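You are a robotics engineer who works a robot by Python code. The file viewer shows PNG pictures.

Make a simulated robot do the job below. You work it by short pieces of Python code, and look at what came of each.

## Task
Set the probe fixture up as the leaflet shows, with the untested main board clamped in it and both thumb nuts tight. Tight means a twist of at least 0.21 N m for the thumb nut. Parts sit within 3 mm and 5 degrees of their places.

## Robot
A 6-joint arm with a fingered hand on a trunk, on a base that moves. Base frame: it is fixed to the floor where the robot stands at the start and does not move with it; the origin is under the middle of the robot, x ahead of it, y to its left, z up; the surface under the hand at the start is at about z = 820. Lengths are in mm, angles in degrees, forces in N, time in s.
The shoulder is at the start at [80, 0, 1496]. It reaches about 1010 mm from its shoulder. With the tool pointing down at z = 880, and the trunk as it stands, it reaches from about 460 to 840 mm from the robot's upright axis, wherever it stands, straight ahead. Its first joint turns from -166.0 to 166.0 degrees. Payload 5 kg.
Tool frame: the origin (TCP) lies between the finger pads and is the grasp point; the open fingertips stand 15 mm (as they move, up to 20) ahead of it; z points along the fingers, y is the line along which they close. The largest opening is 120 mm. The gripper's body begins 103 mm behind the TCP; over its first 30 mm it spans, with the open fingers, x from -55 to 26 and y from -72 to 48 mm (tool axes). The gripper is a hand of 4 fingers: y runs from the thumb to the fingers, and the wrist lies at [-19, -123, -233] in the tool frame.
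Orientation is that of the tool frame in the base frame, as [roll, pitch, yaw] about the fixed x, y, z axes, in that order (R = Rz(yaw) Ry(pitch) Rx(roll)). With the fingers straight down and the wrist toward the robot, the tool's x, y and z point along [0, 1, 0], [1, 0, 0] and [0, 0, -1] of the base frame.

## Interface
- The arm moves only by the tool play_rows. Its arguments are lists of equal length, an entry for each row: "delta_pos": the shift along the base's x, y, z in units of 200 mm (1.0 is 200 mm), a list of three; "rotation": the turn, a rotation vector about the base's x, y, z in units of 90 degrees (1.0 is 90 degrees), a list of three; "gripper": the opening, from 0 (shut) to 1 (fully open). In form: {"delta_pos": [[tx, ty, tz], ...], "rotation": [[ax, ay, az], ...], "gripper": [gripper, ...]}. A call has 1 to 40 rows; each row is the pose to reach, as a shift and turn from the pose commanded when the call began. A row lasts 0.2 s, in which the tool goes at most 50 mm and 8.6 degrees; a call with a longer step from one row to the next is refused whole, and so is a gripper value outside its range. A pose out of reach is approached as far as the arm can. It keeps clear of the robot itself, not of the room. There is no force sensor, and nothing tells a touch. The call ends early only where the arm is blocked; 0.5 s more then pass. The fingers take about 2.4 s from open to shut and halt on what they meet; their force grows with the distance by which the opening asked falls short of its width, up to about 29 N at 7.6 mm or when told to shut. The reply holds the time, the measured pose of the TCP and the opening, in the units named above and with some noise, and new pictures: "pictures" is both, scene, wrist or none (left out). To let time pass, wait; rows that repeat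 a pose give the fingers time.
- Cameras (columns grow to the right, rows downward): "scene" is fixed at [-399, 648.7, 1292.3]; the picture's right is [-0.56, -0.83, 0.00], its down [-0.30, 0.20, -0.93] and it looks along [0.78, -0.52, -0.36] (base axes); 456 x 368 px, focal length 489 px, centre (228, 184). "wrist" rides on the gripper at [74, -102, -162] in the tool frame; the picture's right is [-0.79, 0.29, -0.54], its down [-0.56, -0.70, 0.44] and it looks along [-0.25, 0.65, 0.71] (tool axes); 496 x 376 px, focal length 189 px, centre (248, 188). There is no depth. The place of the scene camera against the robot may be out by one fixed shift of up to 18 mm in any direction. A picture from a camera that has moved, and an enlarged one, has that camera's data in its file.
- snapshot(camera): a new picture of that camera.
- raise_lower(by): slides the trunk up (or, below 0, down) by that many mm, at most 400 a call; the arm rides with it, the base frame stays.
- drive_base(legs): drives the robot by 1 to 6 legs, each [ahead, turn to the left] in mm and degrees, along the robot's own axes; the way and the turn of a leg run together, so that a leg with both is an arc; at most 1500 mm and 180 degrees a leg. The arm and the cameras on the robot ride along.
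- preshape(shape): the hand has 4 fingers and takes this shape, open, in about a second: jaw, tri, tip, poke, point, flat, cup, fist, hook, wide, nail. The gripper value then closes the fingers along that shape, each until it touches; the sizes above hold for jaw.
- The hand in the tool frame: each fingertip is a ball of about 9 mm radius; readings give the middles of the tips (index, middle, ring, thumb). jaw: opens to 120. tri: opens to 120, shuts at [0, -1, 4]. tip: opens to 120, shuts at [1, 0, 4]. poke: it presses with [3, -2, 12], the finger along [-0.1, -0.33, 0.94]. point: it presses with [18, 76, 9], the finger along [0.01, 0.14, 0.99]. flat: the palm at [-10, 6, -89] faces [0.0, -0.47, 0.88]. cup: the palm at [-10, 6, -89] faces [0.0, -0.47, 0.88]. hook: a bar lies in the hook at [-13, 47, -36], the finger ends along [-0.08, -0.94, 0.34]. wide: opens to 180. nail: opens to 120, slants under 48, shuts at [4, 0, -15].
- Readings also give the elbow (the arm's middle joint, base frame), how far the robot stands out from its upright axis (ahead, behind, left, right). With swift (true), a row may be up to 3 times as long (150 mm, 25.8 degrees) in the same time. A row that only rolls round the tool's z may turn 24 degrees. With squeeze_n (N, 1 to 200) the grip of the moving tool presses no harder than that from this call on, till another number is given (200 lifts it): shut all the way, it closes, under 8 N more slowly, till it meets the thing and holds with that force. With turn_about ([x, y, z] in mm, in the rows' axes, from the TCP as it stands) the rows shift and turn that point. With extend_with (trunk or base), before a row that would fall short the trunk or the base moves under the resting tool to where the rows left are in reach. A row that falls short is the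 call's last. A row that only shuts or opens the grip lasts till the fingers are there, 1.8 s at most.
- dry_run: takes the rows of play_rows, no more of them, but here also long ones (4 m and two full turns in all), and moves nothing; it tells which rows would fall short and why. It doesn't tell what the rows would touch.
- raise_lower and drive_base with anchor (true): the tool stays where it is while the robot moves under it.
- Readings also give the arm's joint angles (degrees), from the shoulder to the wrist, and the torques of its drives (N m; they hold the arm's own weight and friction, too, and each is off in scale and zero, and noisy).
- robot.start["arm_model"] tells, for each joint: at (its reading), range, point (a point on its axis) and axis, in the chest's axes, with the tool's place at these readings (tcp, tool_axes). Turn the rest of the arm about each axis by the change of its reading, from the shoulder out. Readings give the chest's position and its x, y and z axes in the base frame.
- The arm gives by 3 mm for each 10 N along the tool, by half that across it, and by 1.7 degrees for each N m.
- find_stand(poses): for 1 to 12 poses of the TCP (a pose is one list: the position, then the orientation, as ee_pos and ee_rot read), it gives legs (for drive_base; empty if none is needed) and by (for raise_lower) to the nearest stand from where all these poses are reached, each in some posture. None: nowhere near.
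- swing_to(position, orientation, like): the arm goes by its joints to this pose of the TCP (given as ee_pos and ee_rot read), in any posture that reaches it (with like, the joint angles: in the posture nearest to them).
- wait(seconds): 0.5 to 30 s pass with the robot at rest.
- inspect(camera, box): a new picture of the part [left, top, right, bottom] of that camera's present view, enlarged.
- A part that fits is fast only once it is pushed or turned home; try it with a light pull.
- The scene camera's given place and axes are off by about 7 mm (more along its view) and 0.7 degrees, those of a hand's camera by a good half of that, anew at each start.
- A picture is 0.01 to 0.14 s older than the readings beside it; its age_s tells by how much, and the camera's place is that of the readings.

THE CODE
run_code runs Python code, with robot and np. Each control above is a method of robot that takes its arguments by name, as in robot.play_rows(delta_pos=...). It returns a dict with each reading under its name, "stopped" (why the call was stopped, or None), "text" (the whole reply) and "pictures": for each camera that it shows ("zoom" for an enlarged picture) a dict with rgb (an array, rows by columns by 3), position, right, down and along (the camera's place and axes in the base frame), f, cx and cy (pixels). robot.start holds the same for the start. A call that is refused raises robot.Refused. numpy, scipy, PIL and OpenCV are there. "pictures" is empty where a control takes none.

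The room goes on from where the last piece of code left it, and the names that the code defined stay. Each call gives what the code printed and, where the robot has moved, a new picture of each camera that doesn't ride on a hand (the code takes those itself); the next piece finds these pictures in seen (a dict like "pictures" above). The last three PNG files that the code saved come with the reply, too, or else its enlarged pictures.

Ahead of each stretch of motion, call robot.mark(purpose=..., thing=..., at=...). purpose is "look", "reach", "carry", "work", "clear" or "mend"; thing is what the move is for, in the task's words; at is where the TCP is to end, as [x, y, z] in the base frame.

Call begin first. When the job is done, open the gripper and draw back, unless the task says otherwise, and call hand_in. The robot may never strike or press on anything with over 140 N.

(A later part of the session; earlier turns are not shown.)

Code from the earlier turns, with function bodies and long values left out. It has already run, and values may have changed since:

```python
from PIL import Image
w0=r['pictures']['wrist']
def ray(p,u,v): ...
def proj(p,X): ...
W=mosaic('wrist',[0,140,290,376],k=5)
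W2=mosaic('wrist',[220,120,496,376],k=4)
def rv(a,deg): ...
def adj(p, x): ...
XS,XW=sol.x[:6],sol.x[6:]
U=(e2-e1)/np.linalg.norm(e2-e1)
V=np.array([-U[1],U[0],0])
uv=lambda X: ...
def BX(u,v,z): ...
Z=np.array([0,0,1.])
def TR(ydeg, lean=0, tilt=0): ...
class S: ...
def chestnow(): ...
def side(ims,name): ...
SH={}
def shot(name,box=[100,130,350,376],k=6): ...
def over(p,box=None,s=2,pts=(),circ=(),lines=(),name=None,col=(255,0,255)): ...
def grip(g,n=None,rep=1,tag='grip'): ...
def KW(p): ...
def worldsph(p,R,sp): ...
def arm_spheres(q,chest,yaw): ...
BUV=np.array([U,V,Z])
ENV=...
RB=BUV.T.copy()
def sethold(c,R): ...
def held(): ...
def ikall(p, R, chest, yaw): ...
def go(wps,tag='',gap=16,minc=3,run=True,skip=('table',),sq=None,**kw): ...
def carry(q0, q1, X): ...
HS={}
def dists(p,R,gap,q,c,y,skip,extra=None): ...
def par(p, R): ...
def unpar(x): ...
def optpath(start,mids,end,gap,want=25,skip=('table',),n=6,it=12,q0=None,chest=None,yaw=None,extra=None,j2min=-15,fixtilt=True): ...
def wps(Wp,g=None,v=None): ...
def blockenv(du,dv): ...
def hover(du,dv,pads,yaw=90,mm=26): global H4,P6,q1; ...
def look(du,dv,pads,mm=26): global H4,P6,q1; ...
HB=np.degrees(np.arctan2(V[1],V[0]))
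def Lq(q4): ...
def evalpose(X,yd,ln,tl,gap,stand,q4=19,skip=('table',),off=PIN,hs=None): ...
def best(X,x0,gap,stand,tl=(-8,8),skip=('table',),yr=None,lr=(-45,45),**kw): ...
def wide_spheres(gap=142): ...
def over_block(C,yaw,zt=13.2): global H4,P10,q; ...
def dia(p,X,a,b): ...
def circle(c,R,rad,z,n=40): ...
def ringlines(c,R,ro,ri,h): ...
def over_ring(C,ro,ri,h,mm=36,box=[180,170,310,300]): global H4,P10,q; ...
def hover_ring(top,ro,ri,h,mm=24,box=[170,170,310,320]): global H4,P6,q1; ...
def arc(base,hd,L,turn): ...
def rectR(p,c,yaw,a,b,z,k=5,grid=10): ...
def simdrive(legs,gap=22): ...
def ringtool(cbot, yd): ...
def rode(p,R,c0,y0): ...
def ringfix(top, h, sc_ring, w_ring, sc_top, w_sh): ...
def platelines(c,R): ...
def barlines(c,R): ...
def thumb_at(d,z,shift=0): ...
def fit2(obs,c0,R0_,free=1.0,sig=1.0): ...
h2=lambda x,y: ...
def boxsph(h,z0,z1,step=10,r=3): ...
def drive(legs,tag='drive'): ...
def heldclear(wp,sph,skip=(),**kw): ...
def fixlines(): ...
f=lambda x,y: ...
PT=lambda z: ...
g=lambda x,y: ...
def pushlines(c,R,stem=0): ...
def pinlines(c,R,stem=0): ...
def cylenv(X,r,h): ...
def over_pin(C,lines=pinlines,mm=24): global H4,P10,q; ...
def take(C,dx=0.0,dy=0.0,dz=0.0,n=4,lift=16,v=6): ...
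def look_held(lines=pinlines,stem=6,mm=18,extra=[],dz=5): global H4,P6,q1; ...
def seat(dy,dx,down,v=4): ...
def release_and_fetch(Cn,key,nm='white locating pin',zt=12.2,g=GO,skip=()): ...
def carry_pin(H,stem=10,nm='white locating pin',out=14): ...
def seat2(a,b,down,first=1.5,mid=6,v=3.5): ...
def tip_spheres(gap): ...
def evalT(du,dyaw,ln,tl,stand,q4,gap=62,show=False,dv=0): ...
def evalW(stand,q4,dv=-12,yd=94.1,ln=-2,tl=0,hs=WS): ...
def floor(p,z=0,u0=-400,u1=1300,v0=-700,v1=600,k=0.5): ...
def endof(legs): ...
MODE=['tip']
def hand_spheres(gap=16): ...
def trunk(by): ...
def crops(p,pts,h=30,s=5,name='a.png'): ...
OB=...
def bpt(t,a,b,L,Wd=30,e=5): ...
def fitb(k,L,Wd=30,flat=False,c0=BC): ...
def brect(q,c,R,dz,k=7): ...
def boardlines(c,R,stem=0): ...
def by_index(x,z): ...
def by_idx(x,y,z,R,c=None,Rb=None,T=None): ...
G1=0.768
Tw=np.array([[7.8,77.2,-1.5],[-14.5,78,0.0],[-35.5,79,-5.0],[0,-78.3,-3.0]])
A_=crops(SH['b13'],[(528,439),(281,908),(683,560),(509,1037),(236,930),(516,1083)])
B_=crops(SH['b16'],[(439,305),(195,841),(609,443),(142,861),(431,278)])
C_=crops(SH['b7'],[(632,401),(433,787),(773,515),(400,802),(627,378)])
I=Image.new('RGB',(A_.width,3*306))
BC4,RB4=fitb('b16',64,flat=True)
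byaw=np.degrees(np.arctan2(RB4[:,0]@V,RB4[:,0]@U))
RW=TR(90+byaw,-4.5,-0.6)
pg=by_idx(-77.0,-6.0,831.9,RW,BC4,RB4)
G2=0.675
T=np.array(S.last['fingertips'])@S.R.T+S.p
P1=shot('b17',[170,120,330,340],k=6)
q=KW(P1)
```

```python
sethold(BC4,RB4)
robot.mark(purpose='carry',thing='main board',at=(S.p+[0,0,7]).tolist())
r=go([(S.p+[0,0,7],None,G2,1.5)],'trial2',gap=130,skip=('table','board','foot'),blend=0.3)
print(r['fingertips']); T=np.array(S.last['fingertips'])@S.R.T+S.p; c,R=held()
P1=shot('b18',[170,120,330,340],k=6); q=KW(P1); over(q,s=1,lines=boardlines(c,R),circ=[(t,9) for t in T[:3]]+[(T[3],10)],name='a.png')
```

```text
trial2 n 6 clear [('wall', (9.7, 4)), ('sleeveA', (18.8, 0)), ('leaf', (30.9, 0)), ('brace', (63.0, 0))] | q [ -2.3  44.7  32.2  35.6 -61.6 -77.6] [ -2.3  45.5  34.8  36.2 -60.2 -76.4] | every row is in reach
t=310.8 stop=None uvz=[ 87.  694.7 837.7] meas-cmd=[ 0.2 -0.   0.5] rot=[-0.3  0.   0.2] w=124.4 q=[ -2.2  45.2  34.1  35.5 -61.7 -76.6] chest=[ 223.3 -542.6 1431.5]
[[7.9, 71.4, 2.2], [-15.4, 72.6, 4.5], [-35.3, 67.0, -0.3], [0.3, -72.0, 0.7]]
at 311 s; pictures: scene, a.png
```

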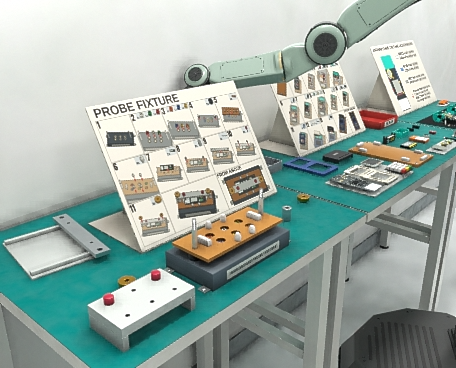

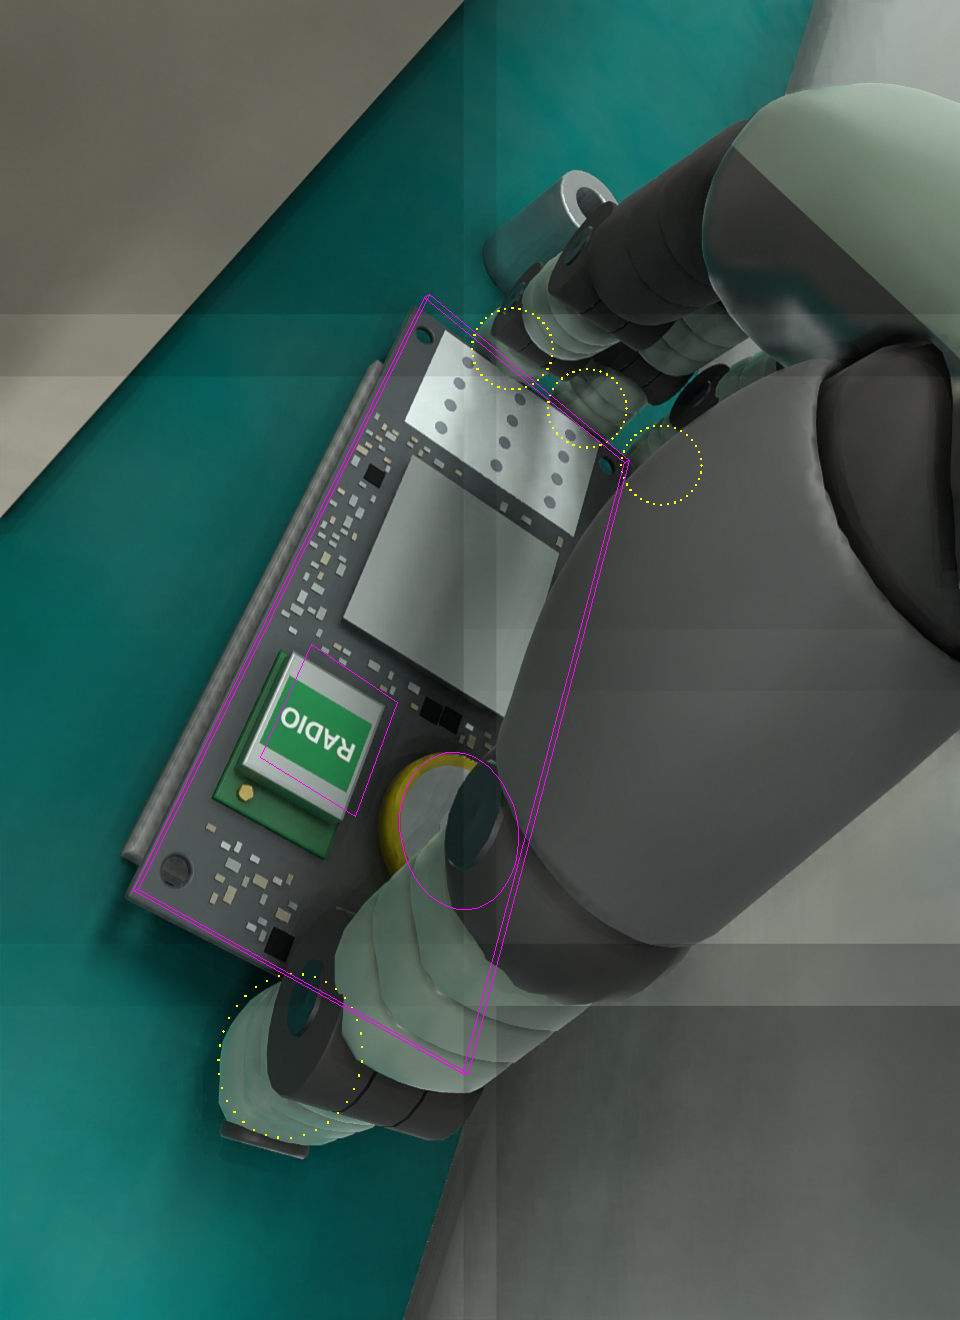

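```python
A_=crops(SH['b17'],[(436,321),(191,860),(608,461),(140,888),(428,292)]); B_=crops(SH['b18'],[(424,335),(176,870),(605,466),(128,897),(415,306)])
I=Image.new('RGB',(A_.width,2*306)); I.paste(A_,(0,0)); I.paste(B_,(0,306)); I.save('a.png')
side([over(SH['b17'],[440,260,740,520],3),over(SH['b18'],[440,260,740,520],3)],'b.png')
im=Image.open('b.png'); Image.fromarray(np.clip(np.asarray(im).astype(float)*1.9,0,255).astype(np.uint8)).save('b.png')
```

```text
at 311 s; pictures: a.png, b.png
```

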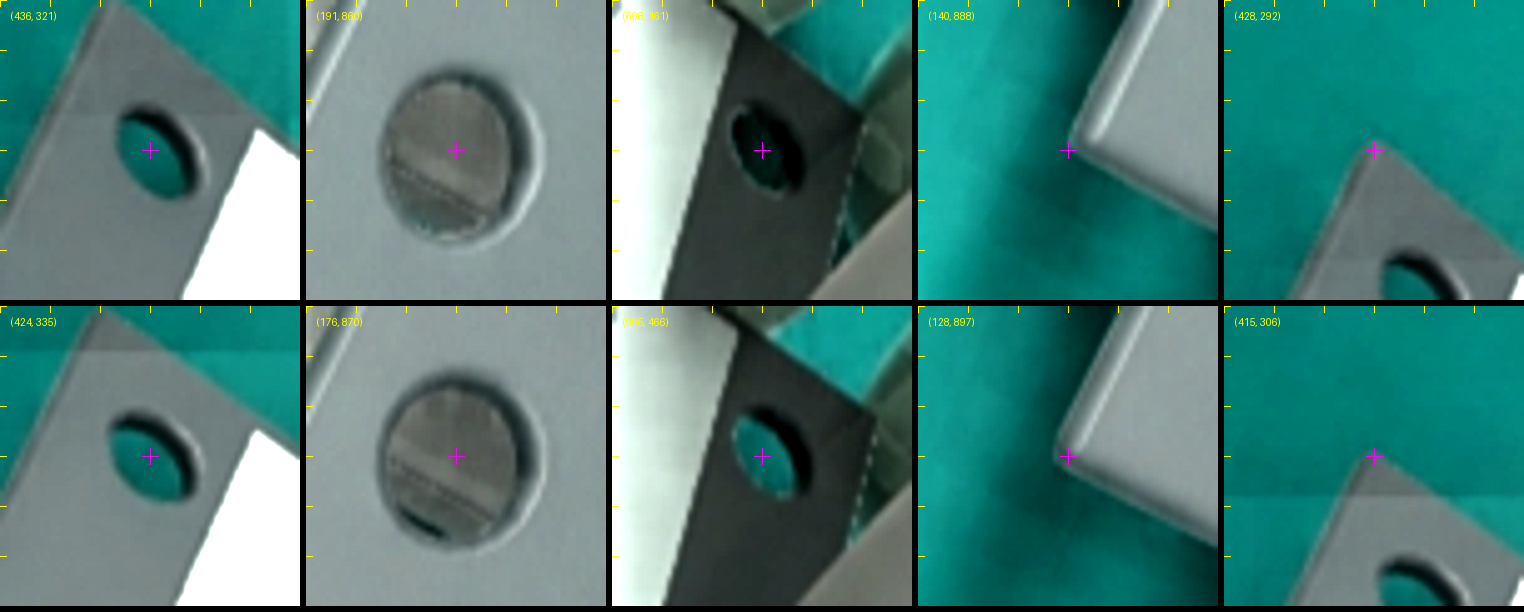

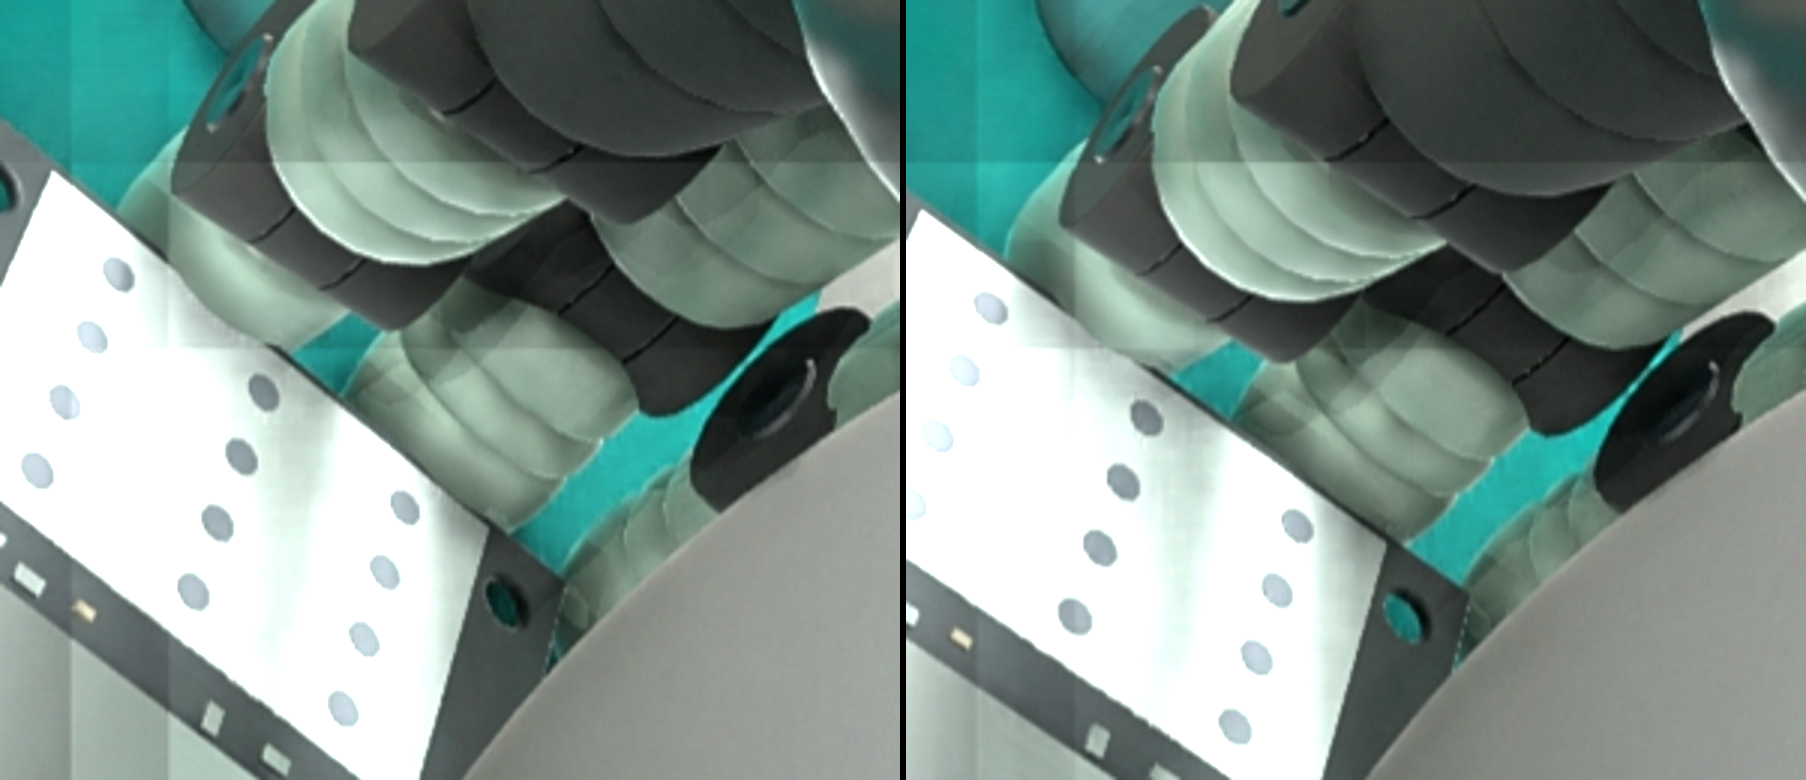

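```python
OB['b17']=[('h',-1,-1,438.3,321.3),('h',1,-1,192,861),('h',-1,1,609,461),('c',1,-1,143,889),('c',-1,-1,428.5,289.5),('c',-1,1,628.5,455)]
OB['b18']=[('h',-1,-1,425.3,335),('h',1,-1,177.3,871),('h',-1,1,607.2,465.3),('c',1,-1,128,899),('c',-1,-1,414.5,304.3),('c',-1,1,628,457.5)]
for k in ('b17','b18'): fitb(k,64)
r=go([(S.p+[0,0,8],None,G2,2)],'trial3',gap=130,skip=('table','board','foot'),blend=0.3)
print(r['fingertips']); T=np.array(S.last['fingertips'])@S.R.T+S.p; c,R=held()
P1=shot('b19',[170,120,330,340],k=6); q=KW(P1); over(q,s=1,lines=boardlines(c,R),circ=[(t,9) for t in T[:3]]+[(T[3],10)],name='b.png')
A_=crops(SH['b18'],[(424,335),(176,870),(605,466),(128,897),(415,306)]); B_=crops(SH['b19'],[(424,335),(176,870),(605,466),(128,897),(415,306)])
I=Image.new('RGB',(A_.width,2*306)); I.paste(A_,(0,0)); I.paste(B_,(0,306)); I.save('a.png')
```

```text
b17 64 c [ 86.6 692.  833.2] rot [ 0.1 -1.  -0.4] rms 1.97 tool [ 2.4  0.4 -3.2]
b18 64 c [ 87.4 692.2 837.9] rot [ 4.9 -1.  -0.4] rms 1.95 tool [ 2.5 -0.4 -0.9]
trial3 n 5 clear [('wall', (9.3, 4)), ('sleeveA', (19.2, 0)), ('leaf', (30.9, 0)), ('brace', (63.0, 0))] | q [ -2.2  43.9  35.4  35.  -63.4 -76.1] [ -2.2  44.5  37.8  35.5 -62.  -75. ] | every row is in reach
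t=312.3 stop=None uvz=[ 87.  695.2 845.5] meas-cmd=[0.2 0.5 0.3] rot=[-0.3  0.   0.2] w=124.4 q=[ -2.3  44.5  36.9  34.9 -63.4 -75.2] chest=[ 223.3 -542.6 1431.5]
[[7.6, 70.6, 3.5], [-14.1, 71.4, 3.7], [-35.3, 67.0, -0.3], [0.3, -72.0, 0.7]]
at 312 s; pictures: scene, b.png, a.png
```

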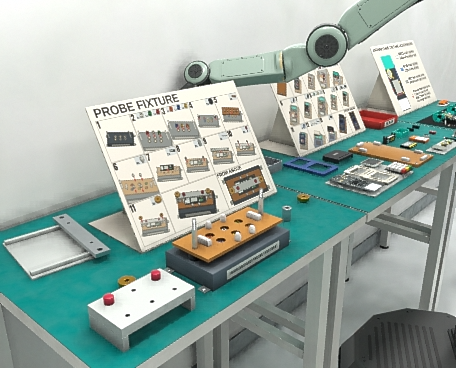

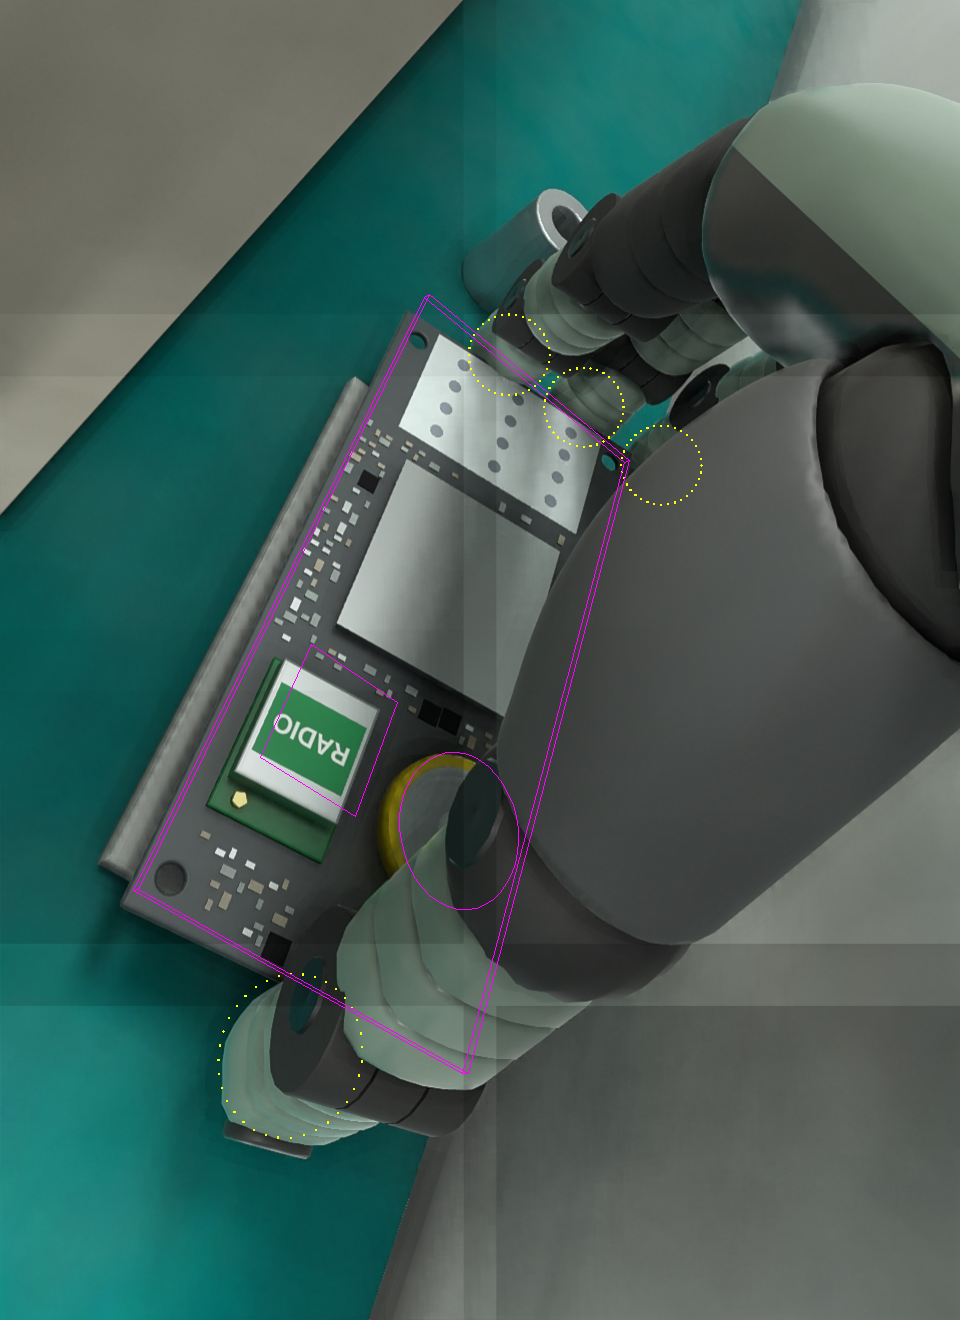

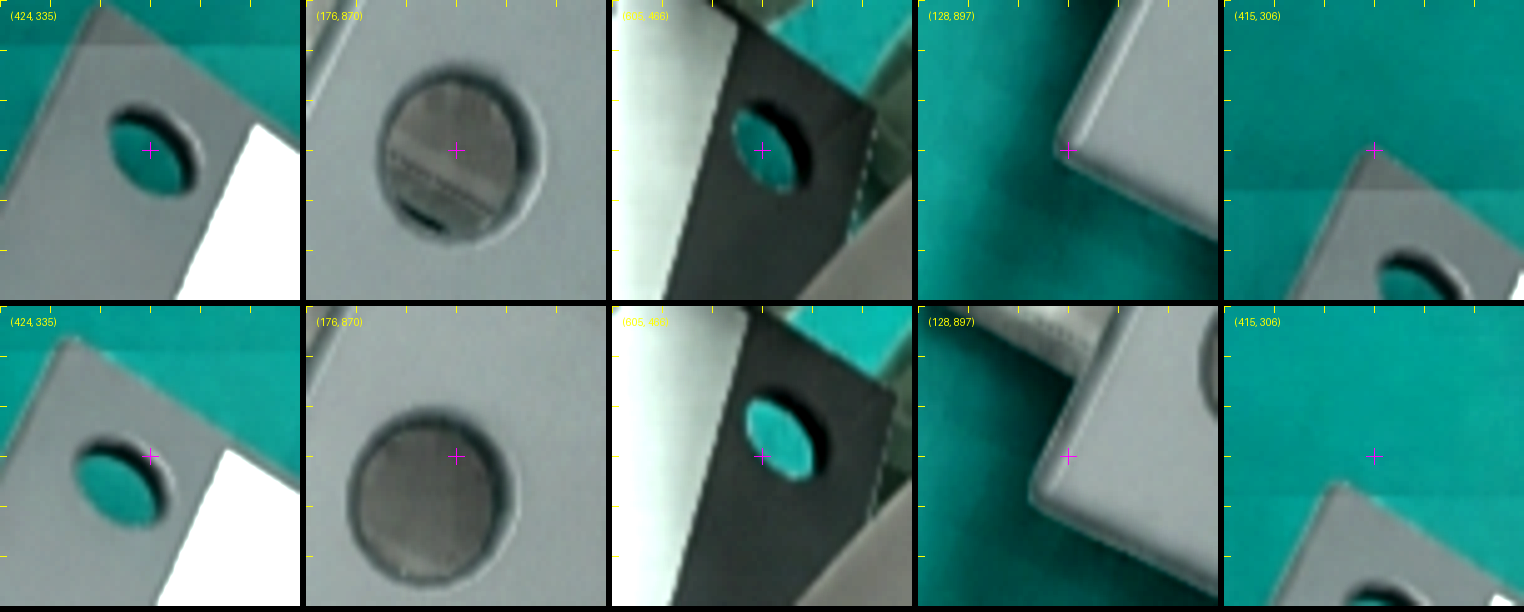

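```python
G2=0.64
r=grip(G2,15,rep=3)
T=np.array(S.last['fingertips'])@S.R.T+S.p; c,R=held()
P1=shot('b20',[170,120,330,340],k=6); q=KW(P1); over(q,s=1,lines=boardlines(c,R),circ=[(t,9) for t in T[:3]]+[(T[3],10)],name='b.png')
pts=[(418,341),(171,879),(609,462),(122,906),(408,311)]
A_=crops(SH['b19'],pts); B_=crops(SH['b20'],pts)
I=Image.new('RGB',(A_.width,2*306)); I.paste(A_,(0,0)); I.paste(B_,(0,306)); I.save('a.png')
```

```text
t=313.4 stop=None uvz=[ 87.  695.2 845.5] meas-cmd=[0.2 0.5 0.3] rot=[-0.3  0.   0.2] w=125.7 q=[ -2.2  44.5  36.8  34.9 -63.4 -75.2] chest=[ 223.3 -542.6 1431.5]
[[7.9, 70.7, 2.0], [-14.1, 71.4, 3.7], [-35.3, 67.0, -0.3], [0.3, -72.0, 0.7]]
at 313 s; pictures: scene, b.png, a.png
```

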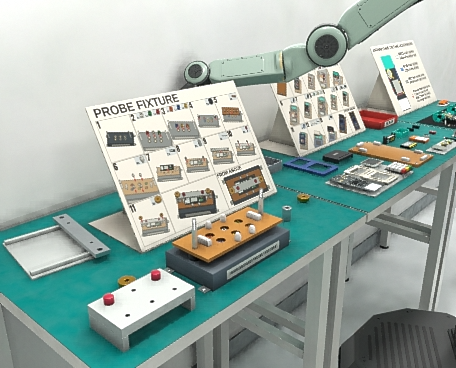

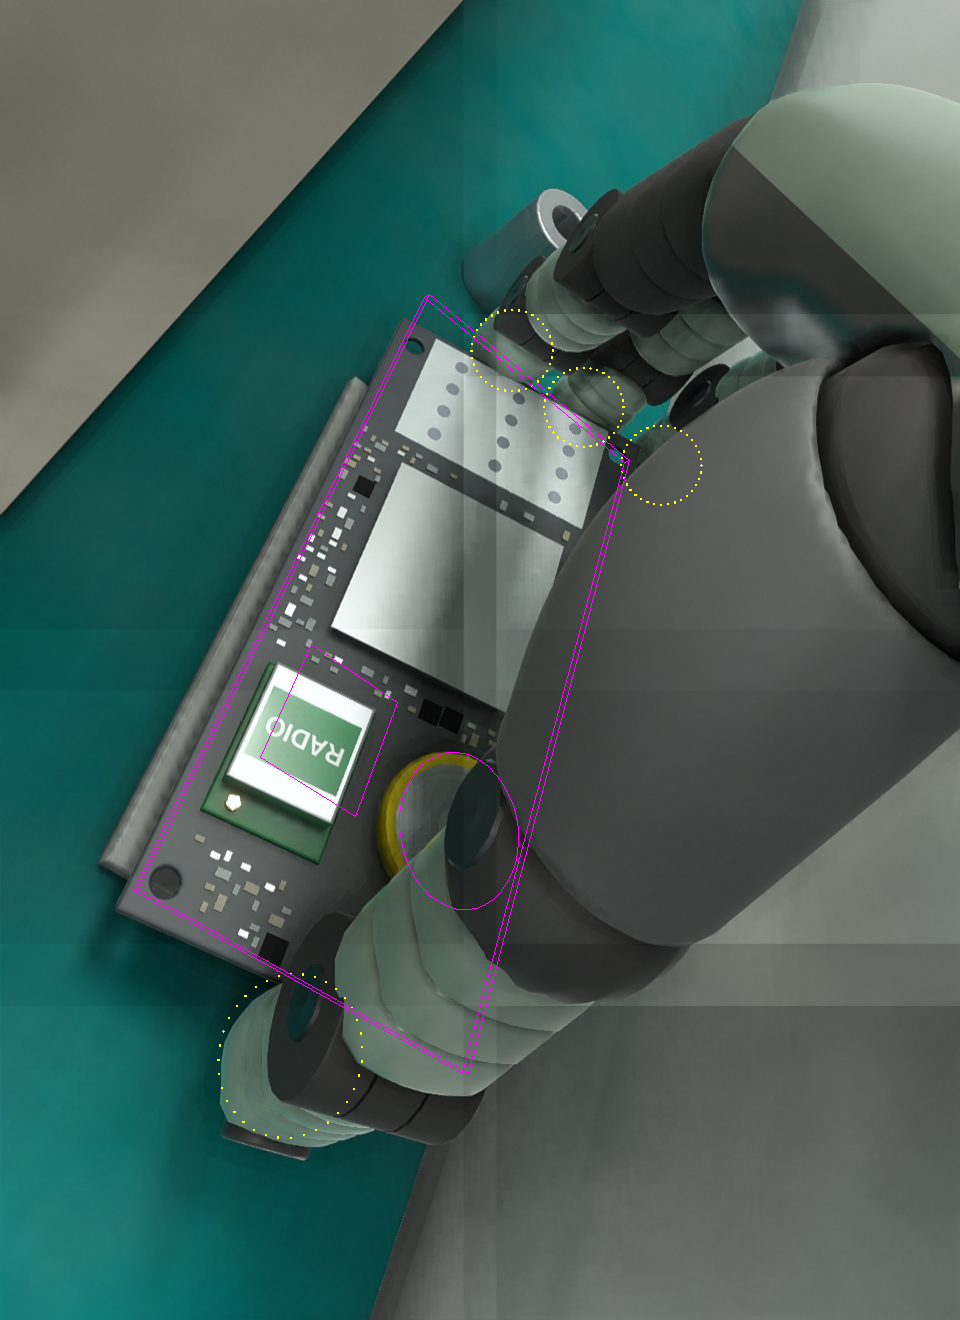

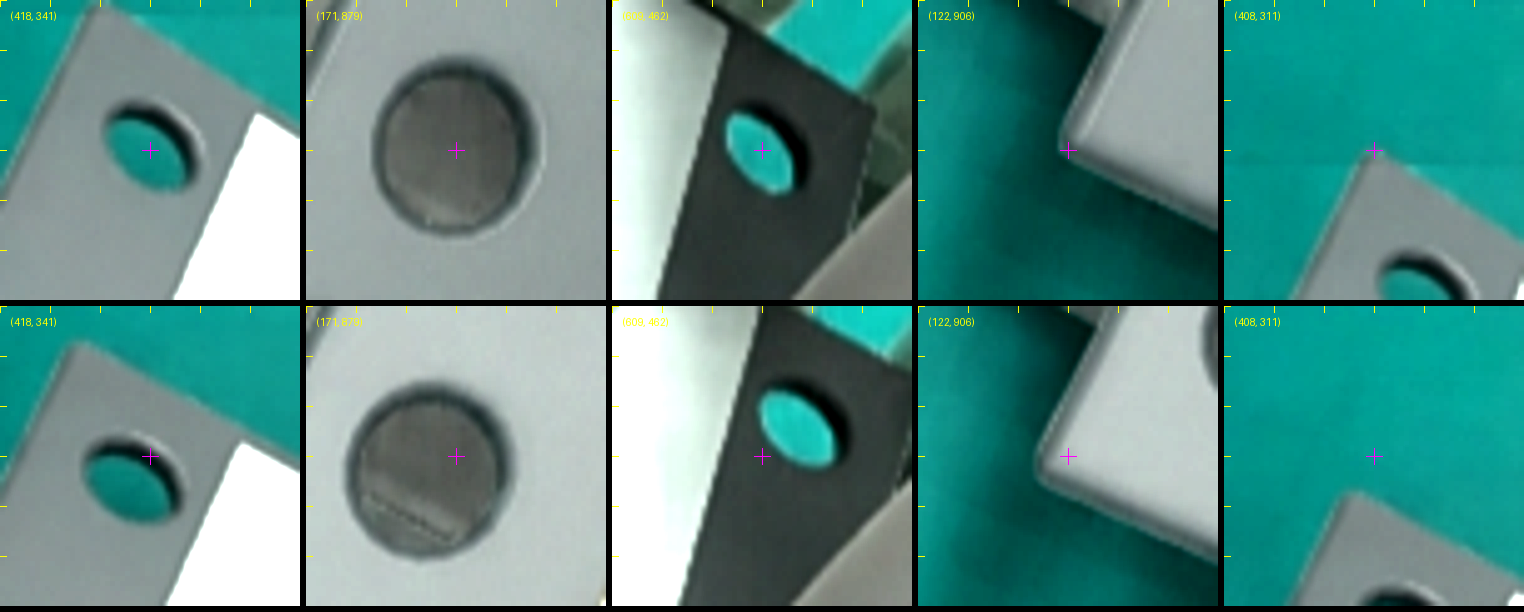

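```python
OB['b19']=[('h',-1,-1,418.5,340),('h',1,-1,171.3,878.7),('h',-1,1,610,461.3),('c',1,-1,123,906),('c',-1,-1,408,310.5),('c',-1,1,632,453.5)]
OB['b20']=[('h',-1,-1,414.8,345.3),('h',1,-1,165.7,882),('h',-1,1,617.5,455.8),('c',1,-1,118.5,909.5),('c',-1,-1,403.5,317.5)]
for k in ('b19','b20'): c_,R_=fitb(k,64); print('  at pinch line',SH[k]['st'][1].T@(c_+R_@np.array([-64,17,-0.8])-SH[k]['st'][0]),SH[k]['st'][1].T@(c_+R_@np.array([64,2,-0.8])-SH[k]['st'][0]),SH[k]['st'][1].T@(c_+R_@np.array([-64,-6,-0.8])-SH[k]['st'][0]))
r=go([(S.p+[0,0,6],None,G2,0.8)],'trial4',gap=130,skip=('table','board','foot'),blend=0.3)
print(r['fingertips']); T=np.array(S.last['fingertips'])@S.R.T+S.p; c,R=held()
P1=shot('b21',[170,120,330,340],k=6); q=KW(P1); over(q,s=1,lines=boardlines(c,R),circ=[(t,9) for t in T[:3]]+[(T[3],10)],name='b.png')
pts=[(414,345),(166,882),(617,456),(118,909),(403,317)]
A_=crops(SH['b20'],pts); B_=crops(SH['b21'],pts)
I=Image.new('RGB',(A_.width,2*306)); I.paste(A_,(0,0)); I.paste(B_,(0,306)); I.save('a.png')
```

```text
b19 64 c [ 87.5 692.4 845. ] rot [ 8.8 -0.3 -0.1] rms 1.65 tool [ 2.3 -0.5 -0. ]
  at pinch line [-14.1  63.6   1.1] [ -0.3 -64.5  -1. ] [ 8.8 63.4  2.8]
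b20 64 c [ 88.3 691.9 846.9] rot [14.  -0.7 -0.3] rms 1.65 tool [ 2.8 -1.3 -1.9]
  at pinch line [-13.9  62.7  -1.4] [  0.5 -65.3  -3.9] [ 8.8 62.5  2.4]
trial4 n 9 clear [('wall', (9.1, 7)), ('sleeveA', (19.7, 0)), ('leaf', (31.2, 0)), ('brace', (63.0, 0))] | q [ -2.2  43.4  37.9  34.6 -64.6 -74.9] [ -2.2  43.9  39.7  34.9 -63.5 -74. ] | every row is in reach
t=315.4 stop=None uvz=[ 87.1 695.3 851.9] meas-cmd=[0.3 0.6 0.7] rot=[-0.3  0.   0.2] w=113.4 q=[ -2.2  44.   38.8  34.5 -64.6 -74.3] chest=[ 223.3 -542.7 1431.5]
[[7.4, 67.2, 5.0], [-15.0, 66.1, 5.6], [-36.3, 66.0, -0.5], [0.1, -68.1, 2.5]]
at 315 s; pictures: scene, b.png, a.png
```

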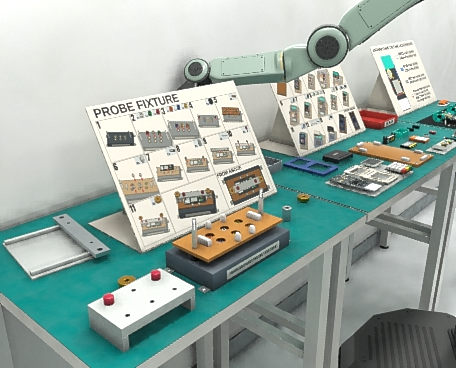

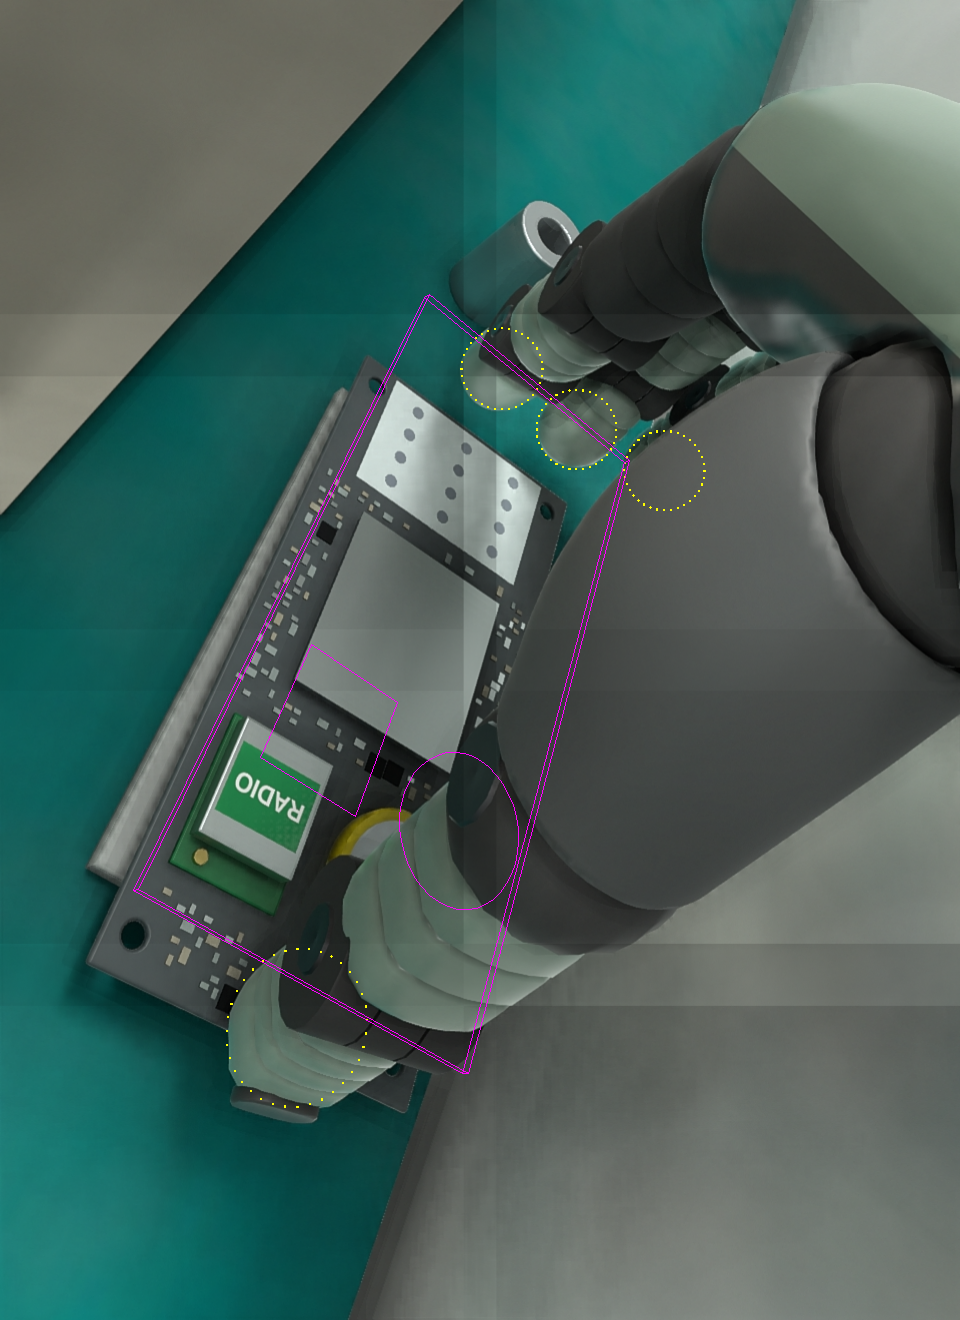

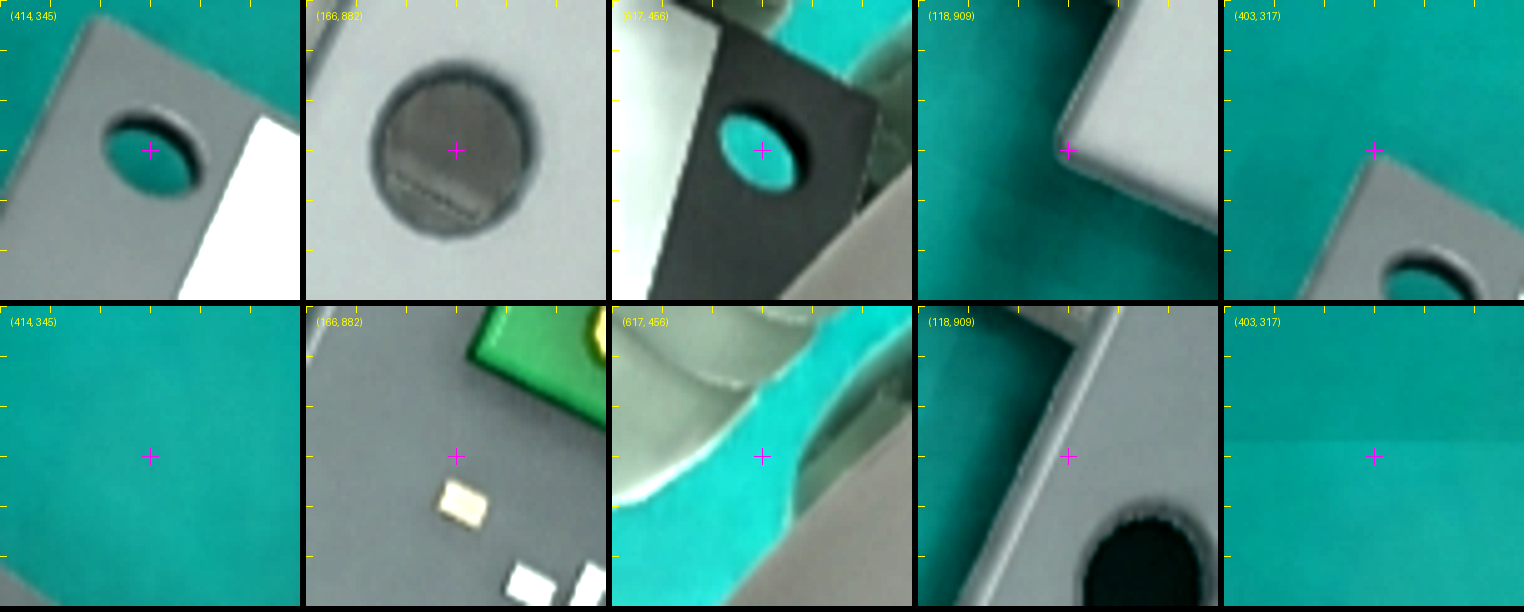

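```python
A_=crops(SH['b21'],[(377,385),(133,934),(546,511),(392,1069),(88,963),(407,1112)],name='a.png')
qf=KW(SH['full']); o,d=ray(qf,1039/0.9,264/0.9); SG=o+d*(756-o@V)/(d@V); print(uv(SG))
for k,p in list(SH.items())+[('w0',w0),('W',W),('W2',W2)]:
    try:
        q_=KW(p) if 'st' in p else adj(p,XW); dd=(SG-q_['position'])@q_['along']; px=proj(q_,SG); H_,W_=p['rgb'].shape[:2]
        if dd>0 and 0<px[0]<W_ and 0<px[1]<H_: print(k,round(dd),px.round(),(W_,H_),uv(q_['position']),round(q_['f']))
    except Exception as e: print(k,e)
w2=shot('fullB',[0,0,496,376],k=3); over(KW(w2),s=1,pts=[SG],lines=[[BX(-1500,756,z),BX(300,756,z)] for z in (0,100,820)],name='b.png')
```

```text
[  66.3  756.  1384.9]
full 399 [1154.  293.] (1488, 1128) [ 421.7  384.9 1260.7] 566
at 315 s; pictures: a.png, b.png
```

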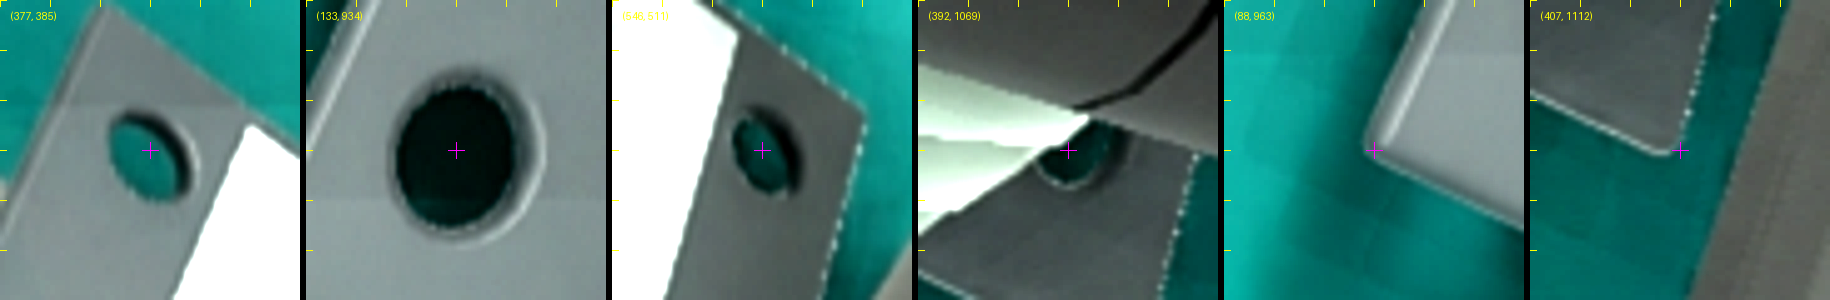

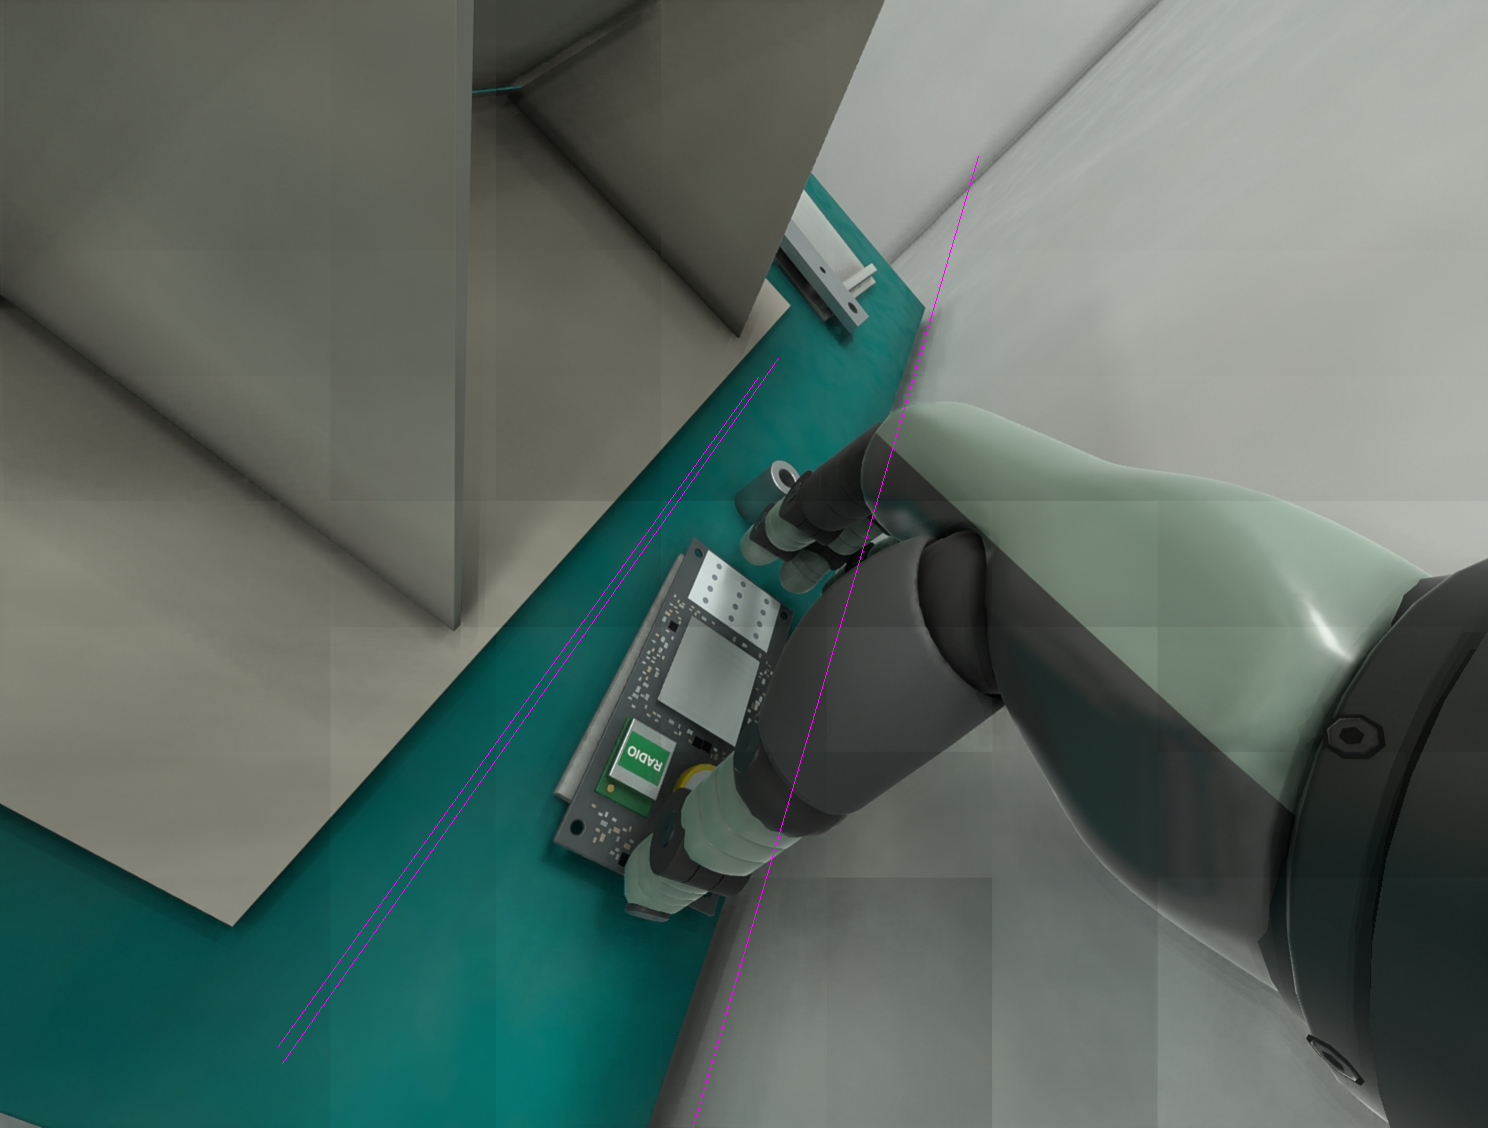

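```python
def vplane(q,pts):
    ds=[ray(q,*p)[1] for p in pts]; o=np.array(q['position']); az=[np.degrees(np.arctan2(d@V,d@U)) for d in ds]; print(uv(o),np.round(az,2)); return uv(o)[:2],np.radians(np.mean(az))
L_=[vplane(KW(w2),[(890,261),(1155,0)]),vplane(KW(SH['pl1']),[(560,227),(1055,2)]),vplane(KW(SH['full']),[(525/.9,217/.9),(718/.9,0)]),vplane(KW(SH['b1']),[(878,134),(1008,2)])]
A_=np.array([[-np.sin(a),np.cos(a)] for o,a in L_]); b_=np.array([o@np.array([-np.sin(a),np.cos(a)]) for o,a in L_]); X=np.linalg.lstsq(A_,b_,rcond=None)[0]; print(X,A_@X-b_)
OB['b21']=[('h',-1,-1,377.7,386),('h',1,-1,135.3,935),('h',-1,1,547,511.5),('c',1,-1,88,964),('c',1,1,406.5,1114),('c',-1,-1,367.5,355.3),('c',-1,1,567,503.5)]
BC5,RB5=fitb('b21',64,flat=True)
MODE[0]='tip'; HS.clear()
c,y=chestnow(); st=(uv(c)[0],uv(c)[1],y-HB)
def evalT2(uc,vc,psi,dy,ln,cz,gap=64,tl=0,du=2):
    Rb=rv(Z,psi)@RB; X=BX(uc,vc,830.3)+Rb@np.array([du,0,0]); R=TR(psi+dy,ln,tl); p=X-R@np.array([0.5,0,5]); ch=np.r_[c[:2],cz]
    q=ikall(p,R,ch,y)
    if q is None: return None
    sp=np.vstack([worldsph(p,R,hand_spheres(gap)),arm_spheres(q,ch,y)]); P=sp[:,:3]@BUV.T
    d=sorted([(round(float((f(P)-sp[:,3]).min()),1),k) for k,f in ENV.items() if k not in ('table','board','foot')])
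    return q,d[:4]
for psi in (-3,0,3):
    for ln in (30,35,40):
        for cz in (1431,1500):
            print(psi,ln,cz,evalT2(104,687,psi,0,ln,cz))
```

```text
[ 198.8  617.2 1010.8] [174.3 174.3]
[-274.2  433.8  978.3] [159.6 159.7]
[ 421.7  384.9 1260.7] [166.5 166.7]
[ 196.9  610.4 1029.2] [173.8 173.8]
[-1131.2   752.6] [-3.4 -0.9  1.5  2.8]
b21 64 c [ 91.7 695.4 832.5] rot [-0.  -0.   1.4] rms 1.74 tool [ 1.1 -5.1 18.7]
-3 30 1431 (array([ -8.5,  18.4,  72.9,  -6.8, -45.5,  53.3]), [(-7.8, 'leaf'), (5.2, 'wall'), (9.2, 'brace'), (72.4, 'tray')])
-3 30 1500 (array([ -8.5,  20.9,  57.4,  -9.1, -32.6,  56.2]), [(-10.2, 'leaf'), (5.2, 'wall'), (9.2, 'brace'), (72.4, 'tray')])
-3 35 1431 (array([ -7.1,  16.9,  73. ,  -1.8, -40.8,  51.7]), [(5.4, 'wall'), (7.7, 'brace'), (8.8, 'leaf'), (62.8, 'tray')])
-3 35 1500 (array([ -7.1,  19.7,  57. ,  -2.6, -27.6,  52.6]), [(5.4, 'wall'), (7.7, 'brace'), (8.3, 'leaf'), (62.8, 'tray')])
-3 40 1431 (array([ -5.6,  15.7,  72.4,   4.1, -35.9,  49.2]), [(5.5, 'wall'), (10.9, 'leaf'), (14.6, 'brace'), (52.2, 'tray')])
-3 40 1500 (array([ -5.6,  18.9,  55.6,   6.3, -22.5,  46.7]), [(5.5, 'wall'), (10.9, 'leaf'), (14.6, 'brace'), (52.2, 'tray')])
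0 30 1431 (array([ -7.4,  18.7,  72.5,  -2.7, -45.1,  47.6]), [(-0.3, 'leaf'), (4.1, 'wall'), (10.3, 'brace'), (73.4, 'tray')])
0 30 1500 (array([ -7.4,  21.2,  56.9,  -3.6, -31.9,  48.7]), [(-0.8, 'leaf'), (4.1, 'wall'), (10.3, 'brace'), (73.4, 'tray')])
0 35 1431 (array([ -5.9,  17.4,  72.4,   3. , -40.7,  45.4]), [(4.1, 'wall'), (9.5, 'brace'), (11.2, 'leaf'), (63.0, 'tray')])
0 35 1500 (array([ -5.9,  20.2,  56.2,   4.2, -27.4,  43.8]), [(4.1, 'wall'), (9.5, 'brace'), (11.2, 'leaf'), (63.0, 'tray')])
0 40 1431 (array([ -4.4,  16.3,  71.6,   9.7, -36.2,  42. ]), [(4.1, 'wall'), (13.5, 'leaf'), (20.4, 'brace'), (51.8, 'tray')])
0 40 1500 (array([ -4.4,  19.6,  54.6,  14.9, -22.8,  36.1]), [(4.1, 'wall'), (13.5, 'leaf'), (20.4, 'brace'), (51.8, 'tray')])
3 30 1431 (array([ -6.4,  19.1,  72. ,   1.4, -44.8,  41.8]), [(3.2, 'wall'), (8.0, 'leaf'), (11.6, 'brace'), (74.2, 'tray')])
3 30 1500 (array([ -6.4,  21.6,  56.2,   1.9, -31.6,  41.2]), [(3.2, 'wall'), (7.9, 'leaf'), (11.6, 'brace'), (74.2, 'tray')])
3 35 1431 (array([ -4.8,  17.9,  71.6,   7.8, -40.8,  39. ]), [(3.0, 'wall'), (11.7, 'brace'), (13.3, 'leaf'), (63.1, 'tray')])
3 35 1500 (array([ -4.8,  20.8,  55.2,  11. , -27.5,  35.1]), [(3.0, 'wall'), (11.7, 'brace'), (13.3, 'leaf'), (63.1, 'tray')])
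3 40 1431 (array([ -3.2,  17. ,  70.6,  15.2, -36.8,  35. ]), [(2.8, 'wall'), (16.4, 'leaf'), (23.1, 'brace'), (51.4, 'tray')])
3 40 1500 (array([ -3.2,  20.4,  53.3,  22.9, -23.7,  26.1]), [(2.8, 'wall'), (16.4, 'leaf'), (23.1, 'brace'), (51.4, 'tray')])
at 315 s; pictures: none, as the robot has not moved
```

```python
MODE[0]='wide'; HS.clear()
psi5=np.degrees(np.arctan2(RB5[:,0]@V,RB5[:,0]@U)); RW=TR(90+psi5,-3.5,-0.6)
pg=by_idx(-77.0,-14.0,834.7,RW,BC5,RB5); print([(RB5.T@(pg+RW@t-BC5)).round(1) for t in Tw])
robot.mark(purpose='mend',thing='main board',at=pg.tolist())
r=go([(np.r_[pg[:2],S.p[2]],RW,G1,6),(pg+[0,0,12],RW,G1,4),(pg,RW,G1,4)],'reach4',gap=136,minc=1,skip=('table','board','foot'),blend=0.3)
if r:
    print(r['fingertips']); T=np.array(S.last['fingertips'])@S.R.T+S.p
    r=grip(0.695,6,rep=1)
    T=np.array(S.last['fingertips'])@S.R.T+S.p; print([(RB5.T@(t-BC5)).round(1) for t in T])
    P1=shot('b22',[170,120,330,340],k=6); q=KW(P1); over(q,s=1,lines=boardlines(BC5,RB5),circ=[(t,9) for t in T[:3]]+[(T[3],10)],name='a.png')
```

```text
[array([-77. , -14. ,   2.2]), array([-77.8,   8.3,   2.1]), array([-78.8,  29. ,   8.4]), array([78.5, -6.2,  2.6])]
reach4 n 7 clear [('wall', (6.5, 1)), ('sleeveA', (19.2, 0)), ('leaf', (33.4, 0)), ('brace', (66.0, 0))] | q [ -2.1  43.5  33.2  34.9 -66.6 -78.8] [ -1.7  45.1  39.7  36.7 -62.9 -74.7] | every row is in reach
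t=317.2 stop=None uvz=[ 92.6 689.2 833.5] meas-cmd=[ 0.1 -0.2  0.6] rot=[-0.2  0.3  0.1] w=136.5 q=[ -1.7  45.9  32.   36.9 -62.9 -79.1] chest=[ 223.3 -542.7 1431.5]
[[7.7, 78.6, -0.7], [-15.2, 78.3, -0.3], [-34.6, 78.3, -4.8], [-0.5, -78.8, -3.3]]
t=318.1 stop=None uvz=[ 92.6 689.3 833.4] meas-cmd=[ 0.1 -0.1  0.5] rot=[-0.2  0.3  0.1] w=129.6 q=[ -1.7  45.8  32.   36.9 -62.9 -79.1] chest=[ 223.3 -542.6 1431.5]
[[7.9, 71.0, 1.8], [-14.7, 72.5, 2.4], [-34.4, 70.8, -1.7], [0.2, -73.1, 0.3]]
[array([-70.8, -13.9,  -1.1]), array([-72.3,   8.7,  -0.3]), array([-70.6,  28.1,   5. ]), array([73.3, -6.2, -0.7])]
at 318 s; pictures: scene, a.png
```

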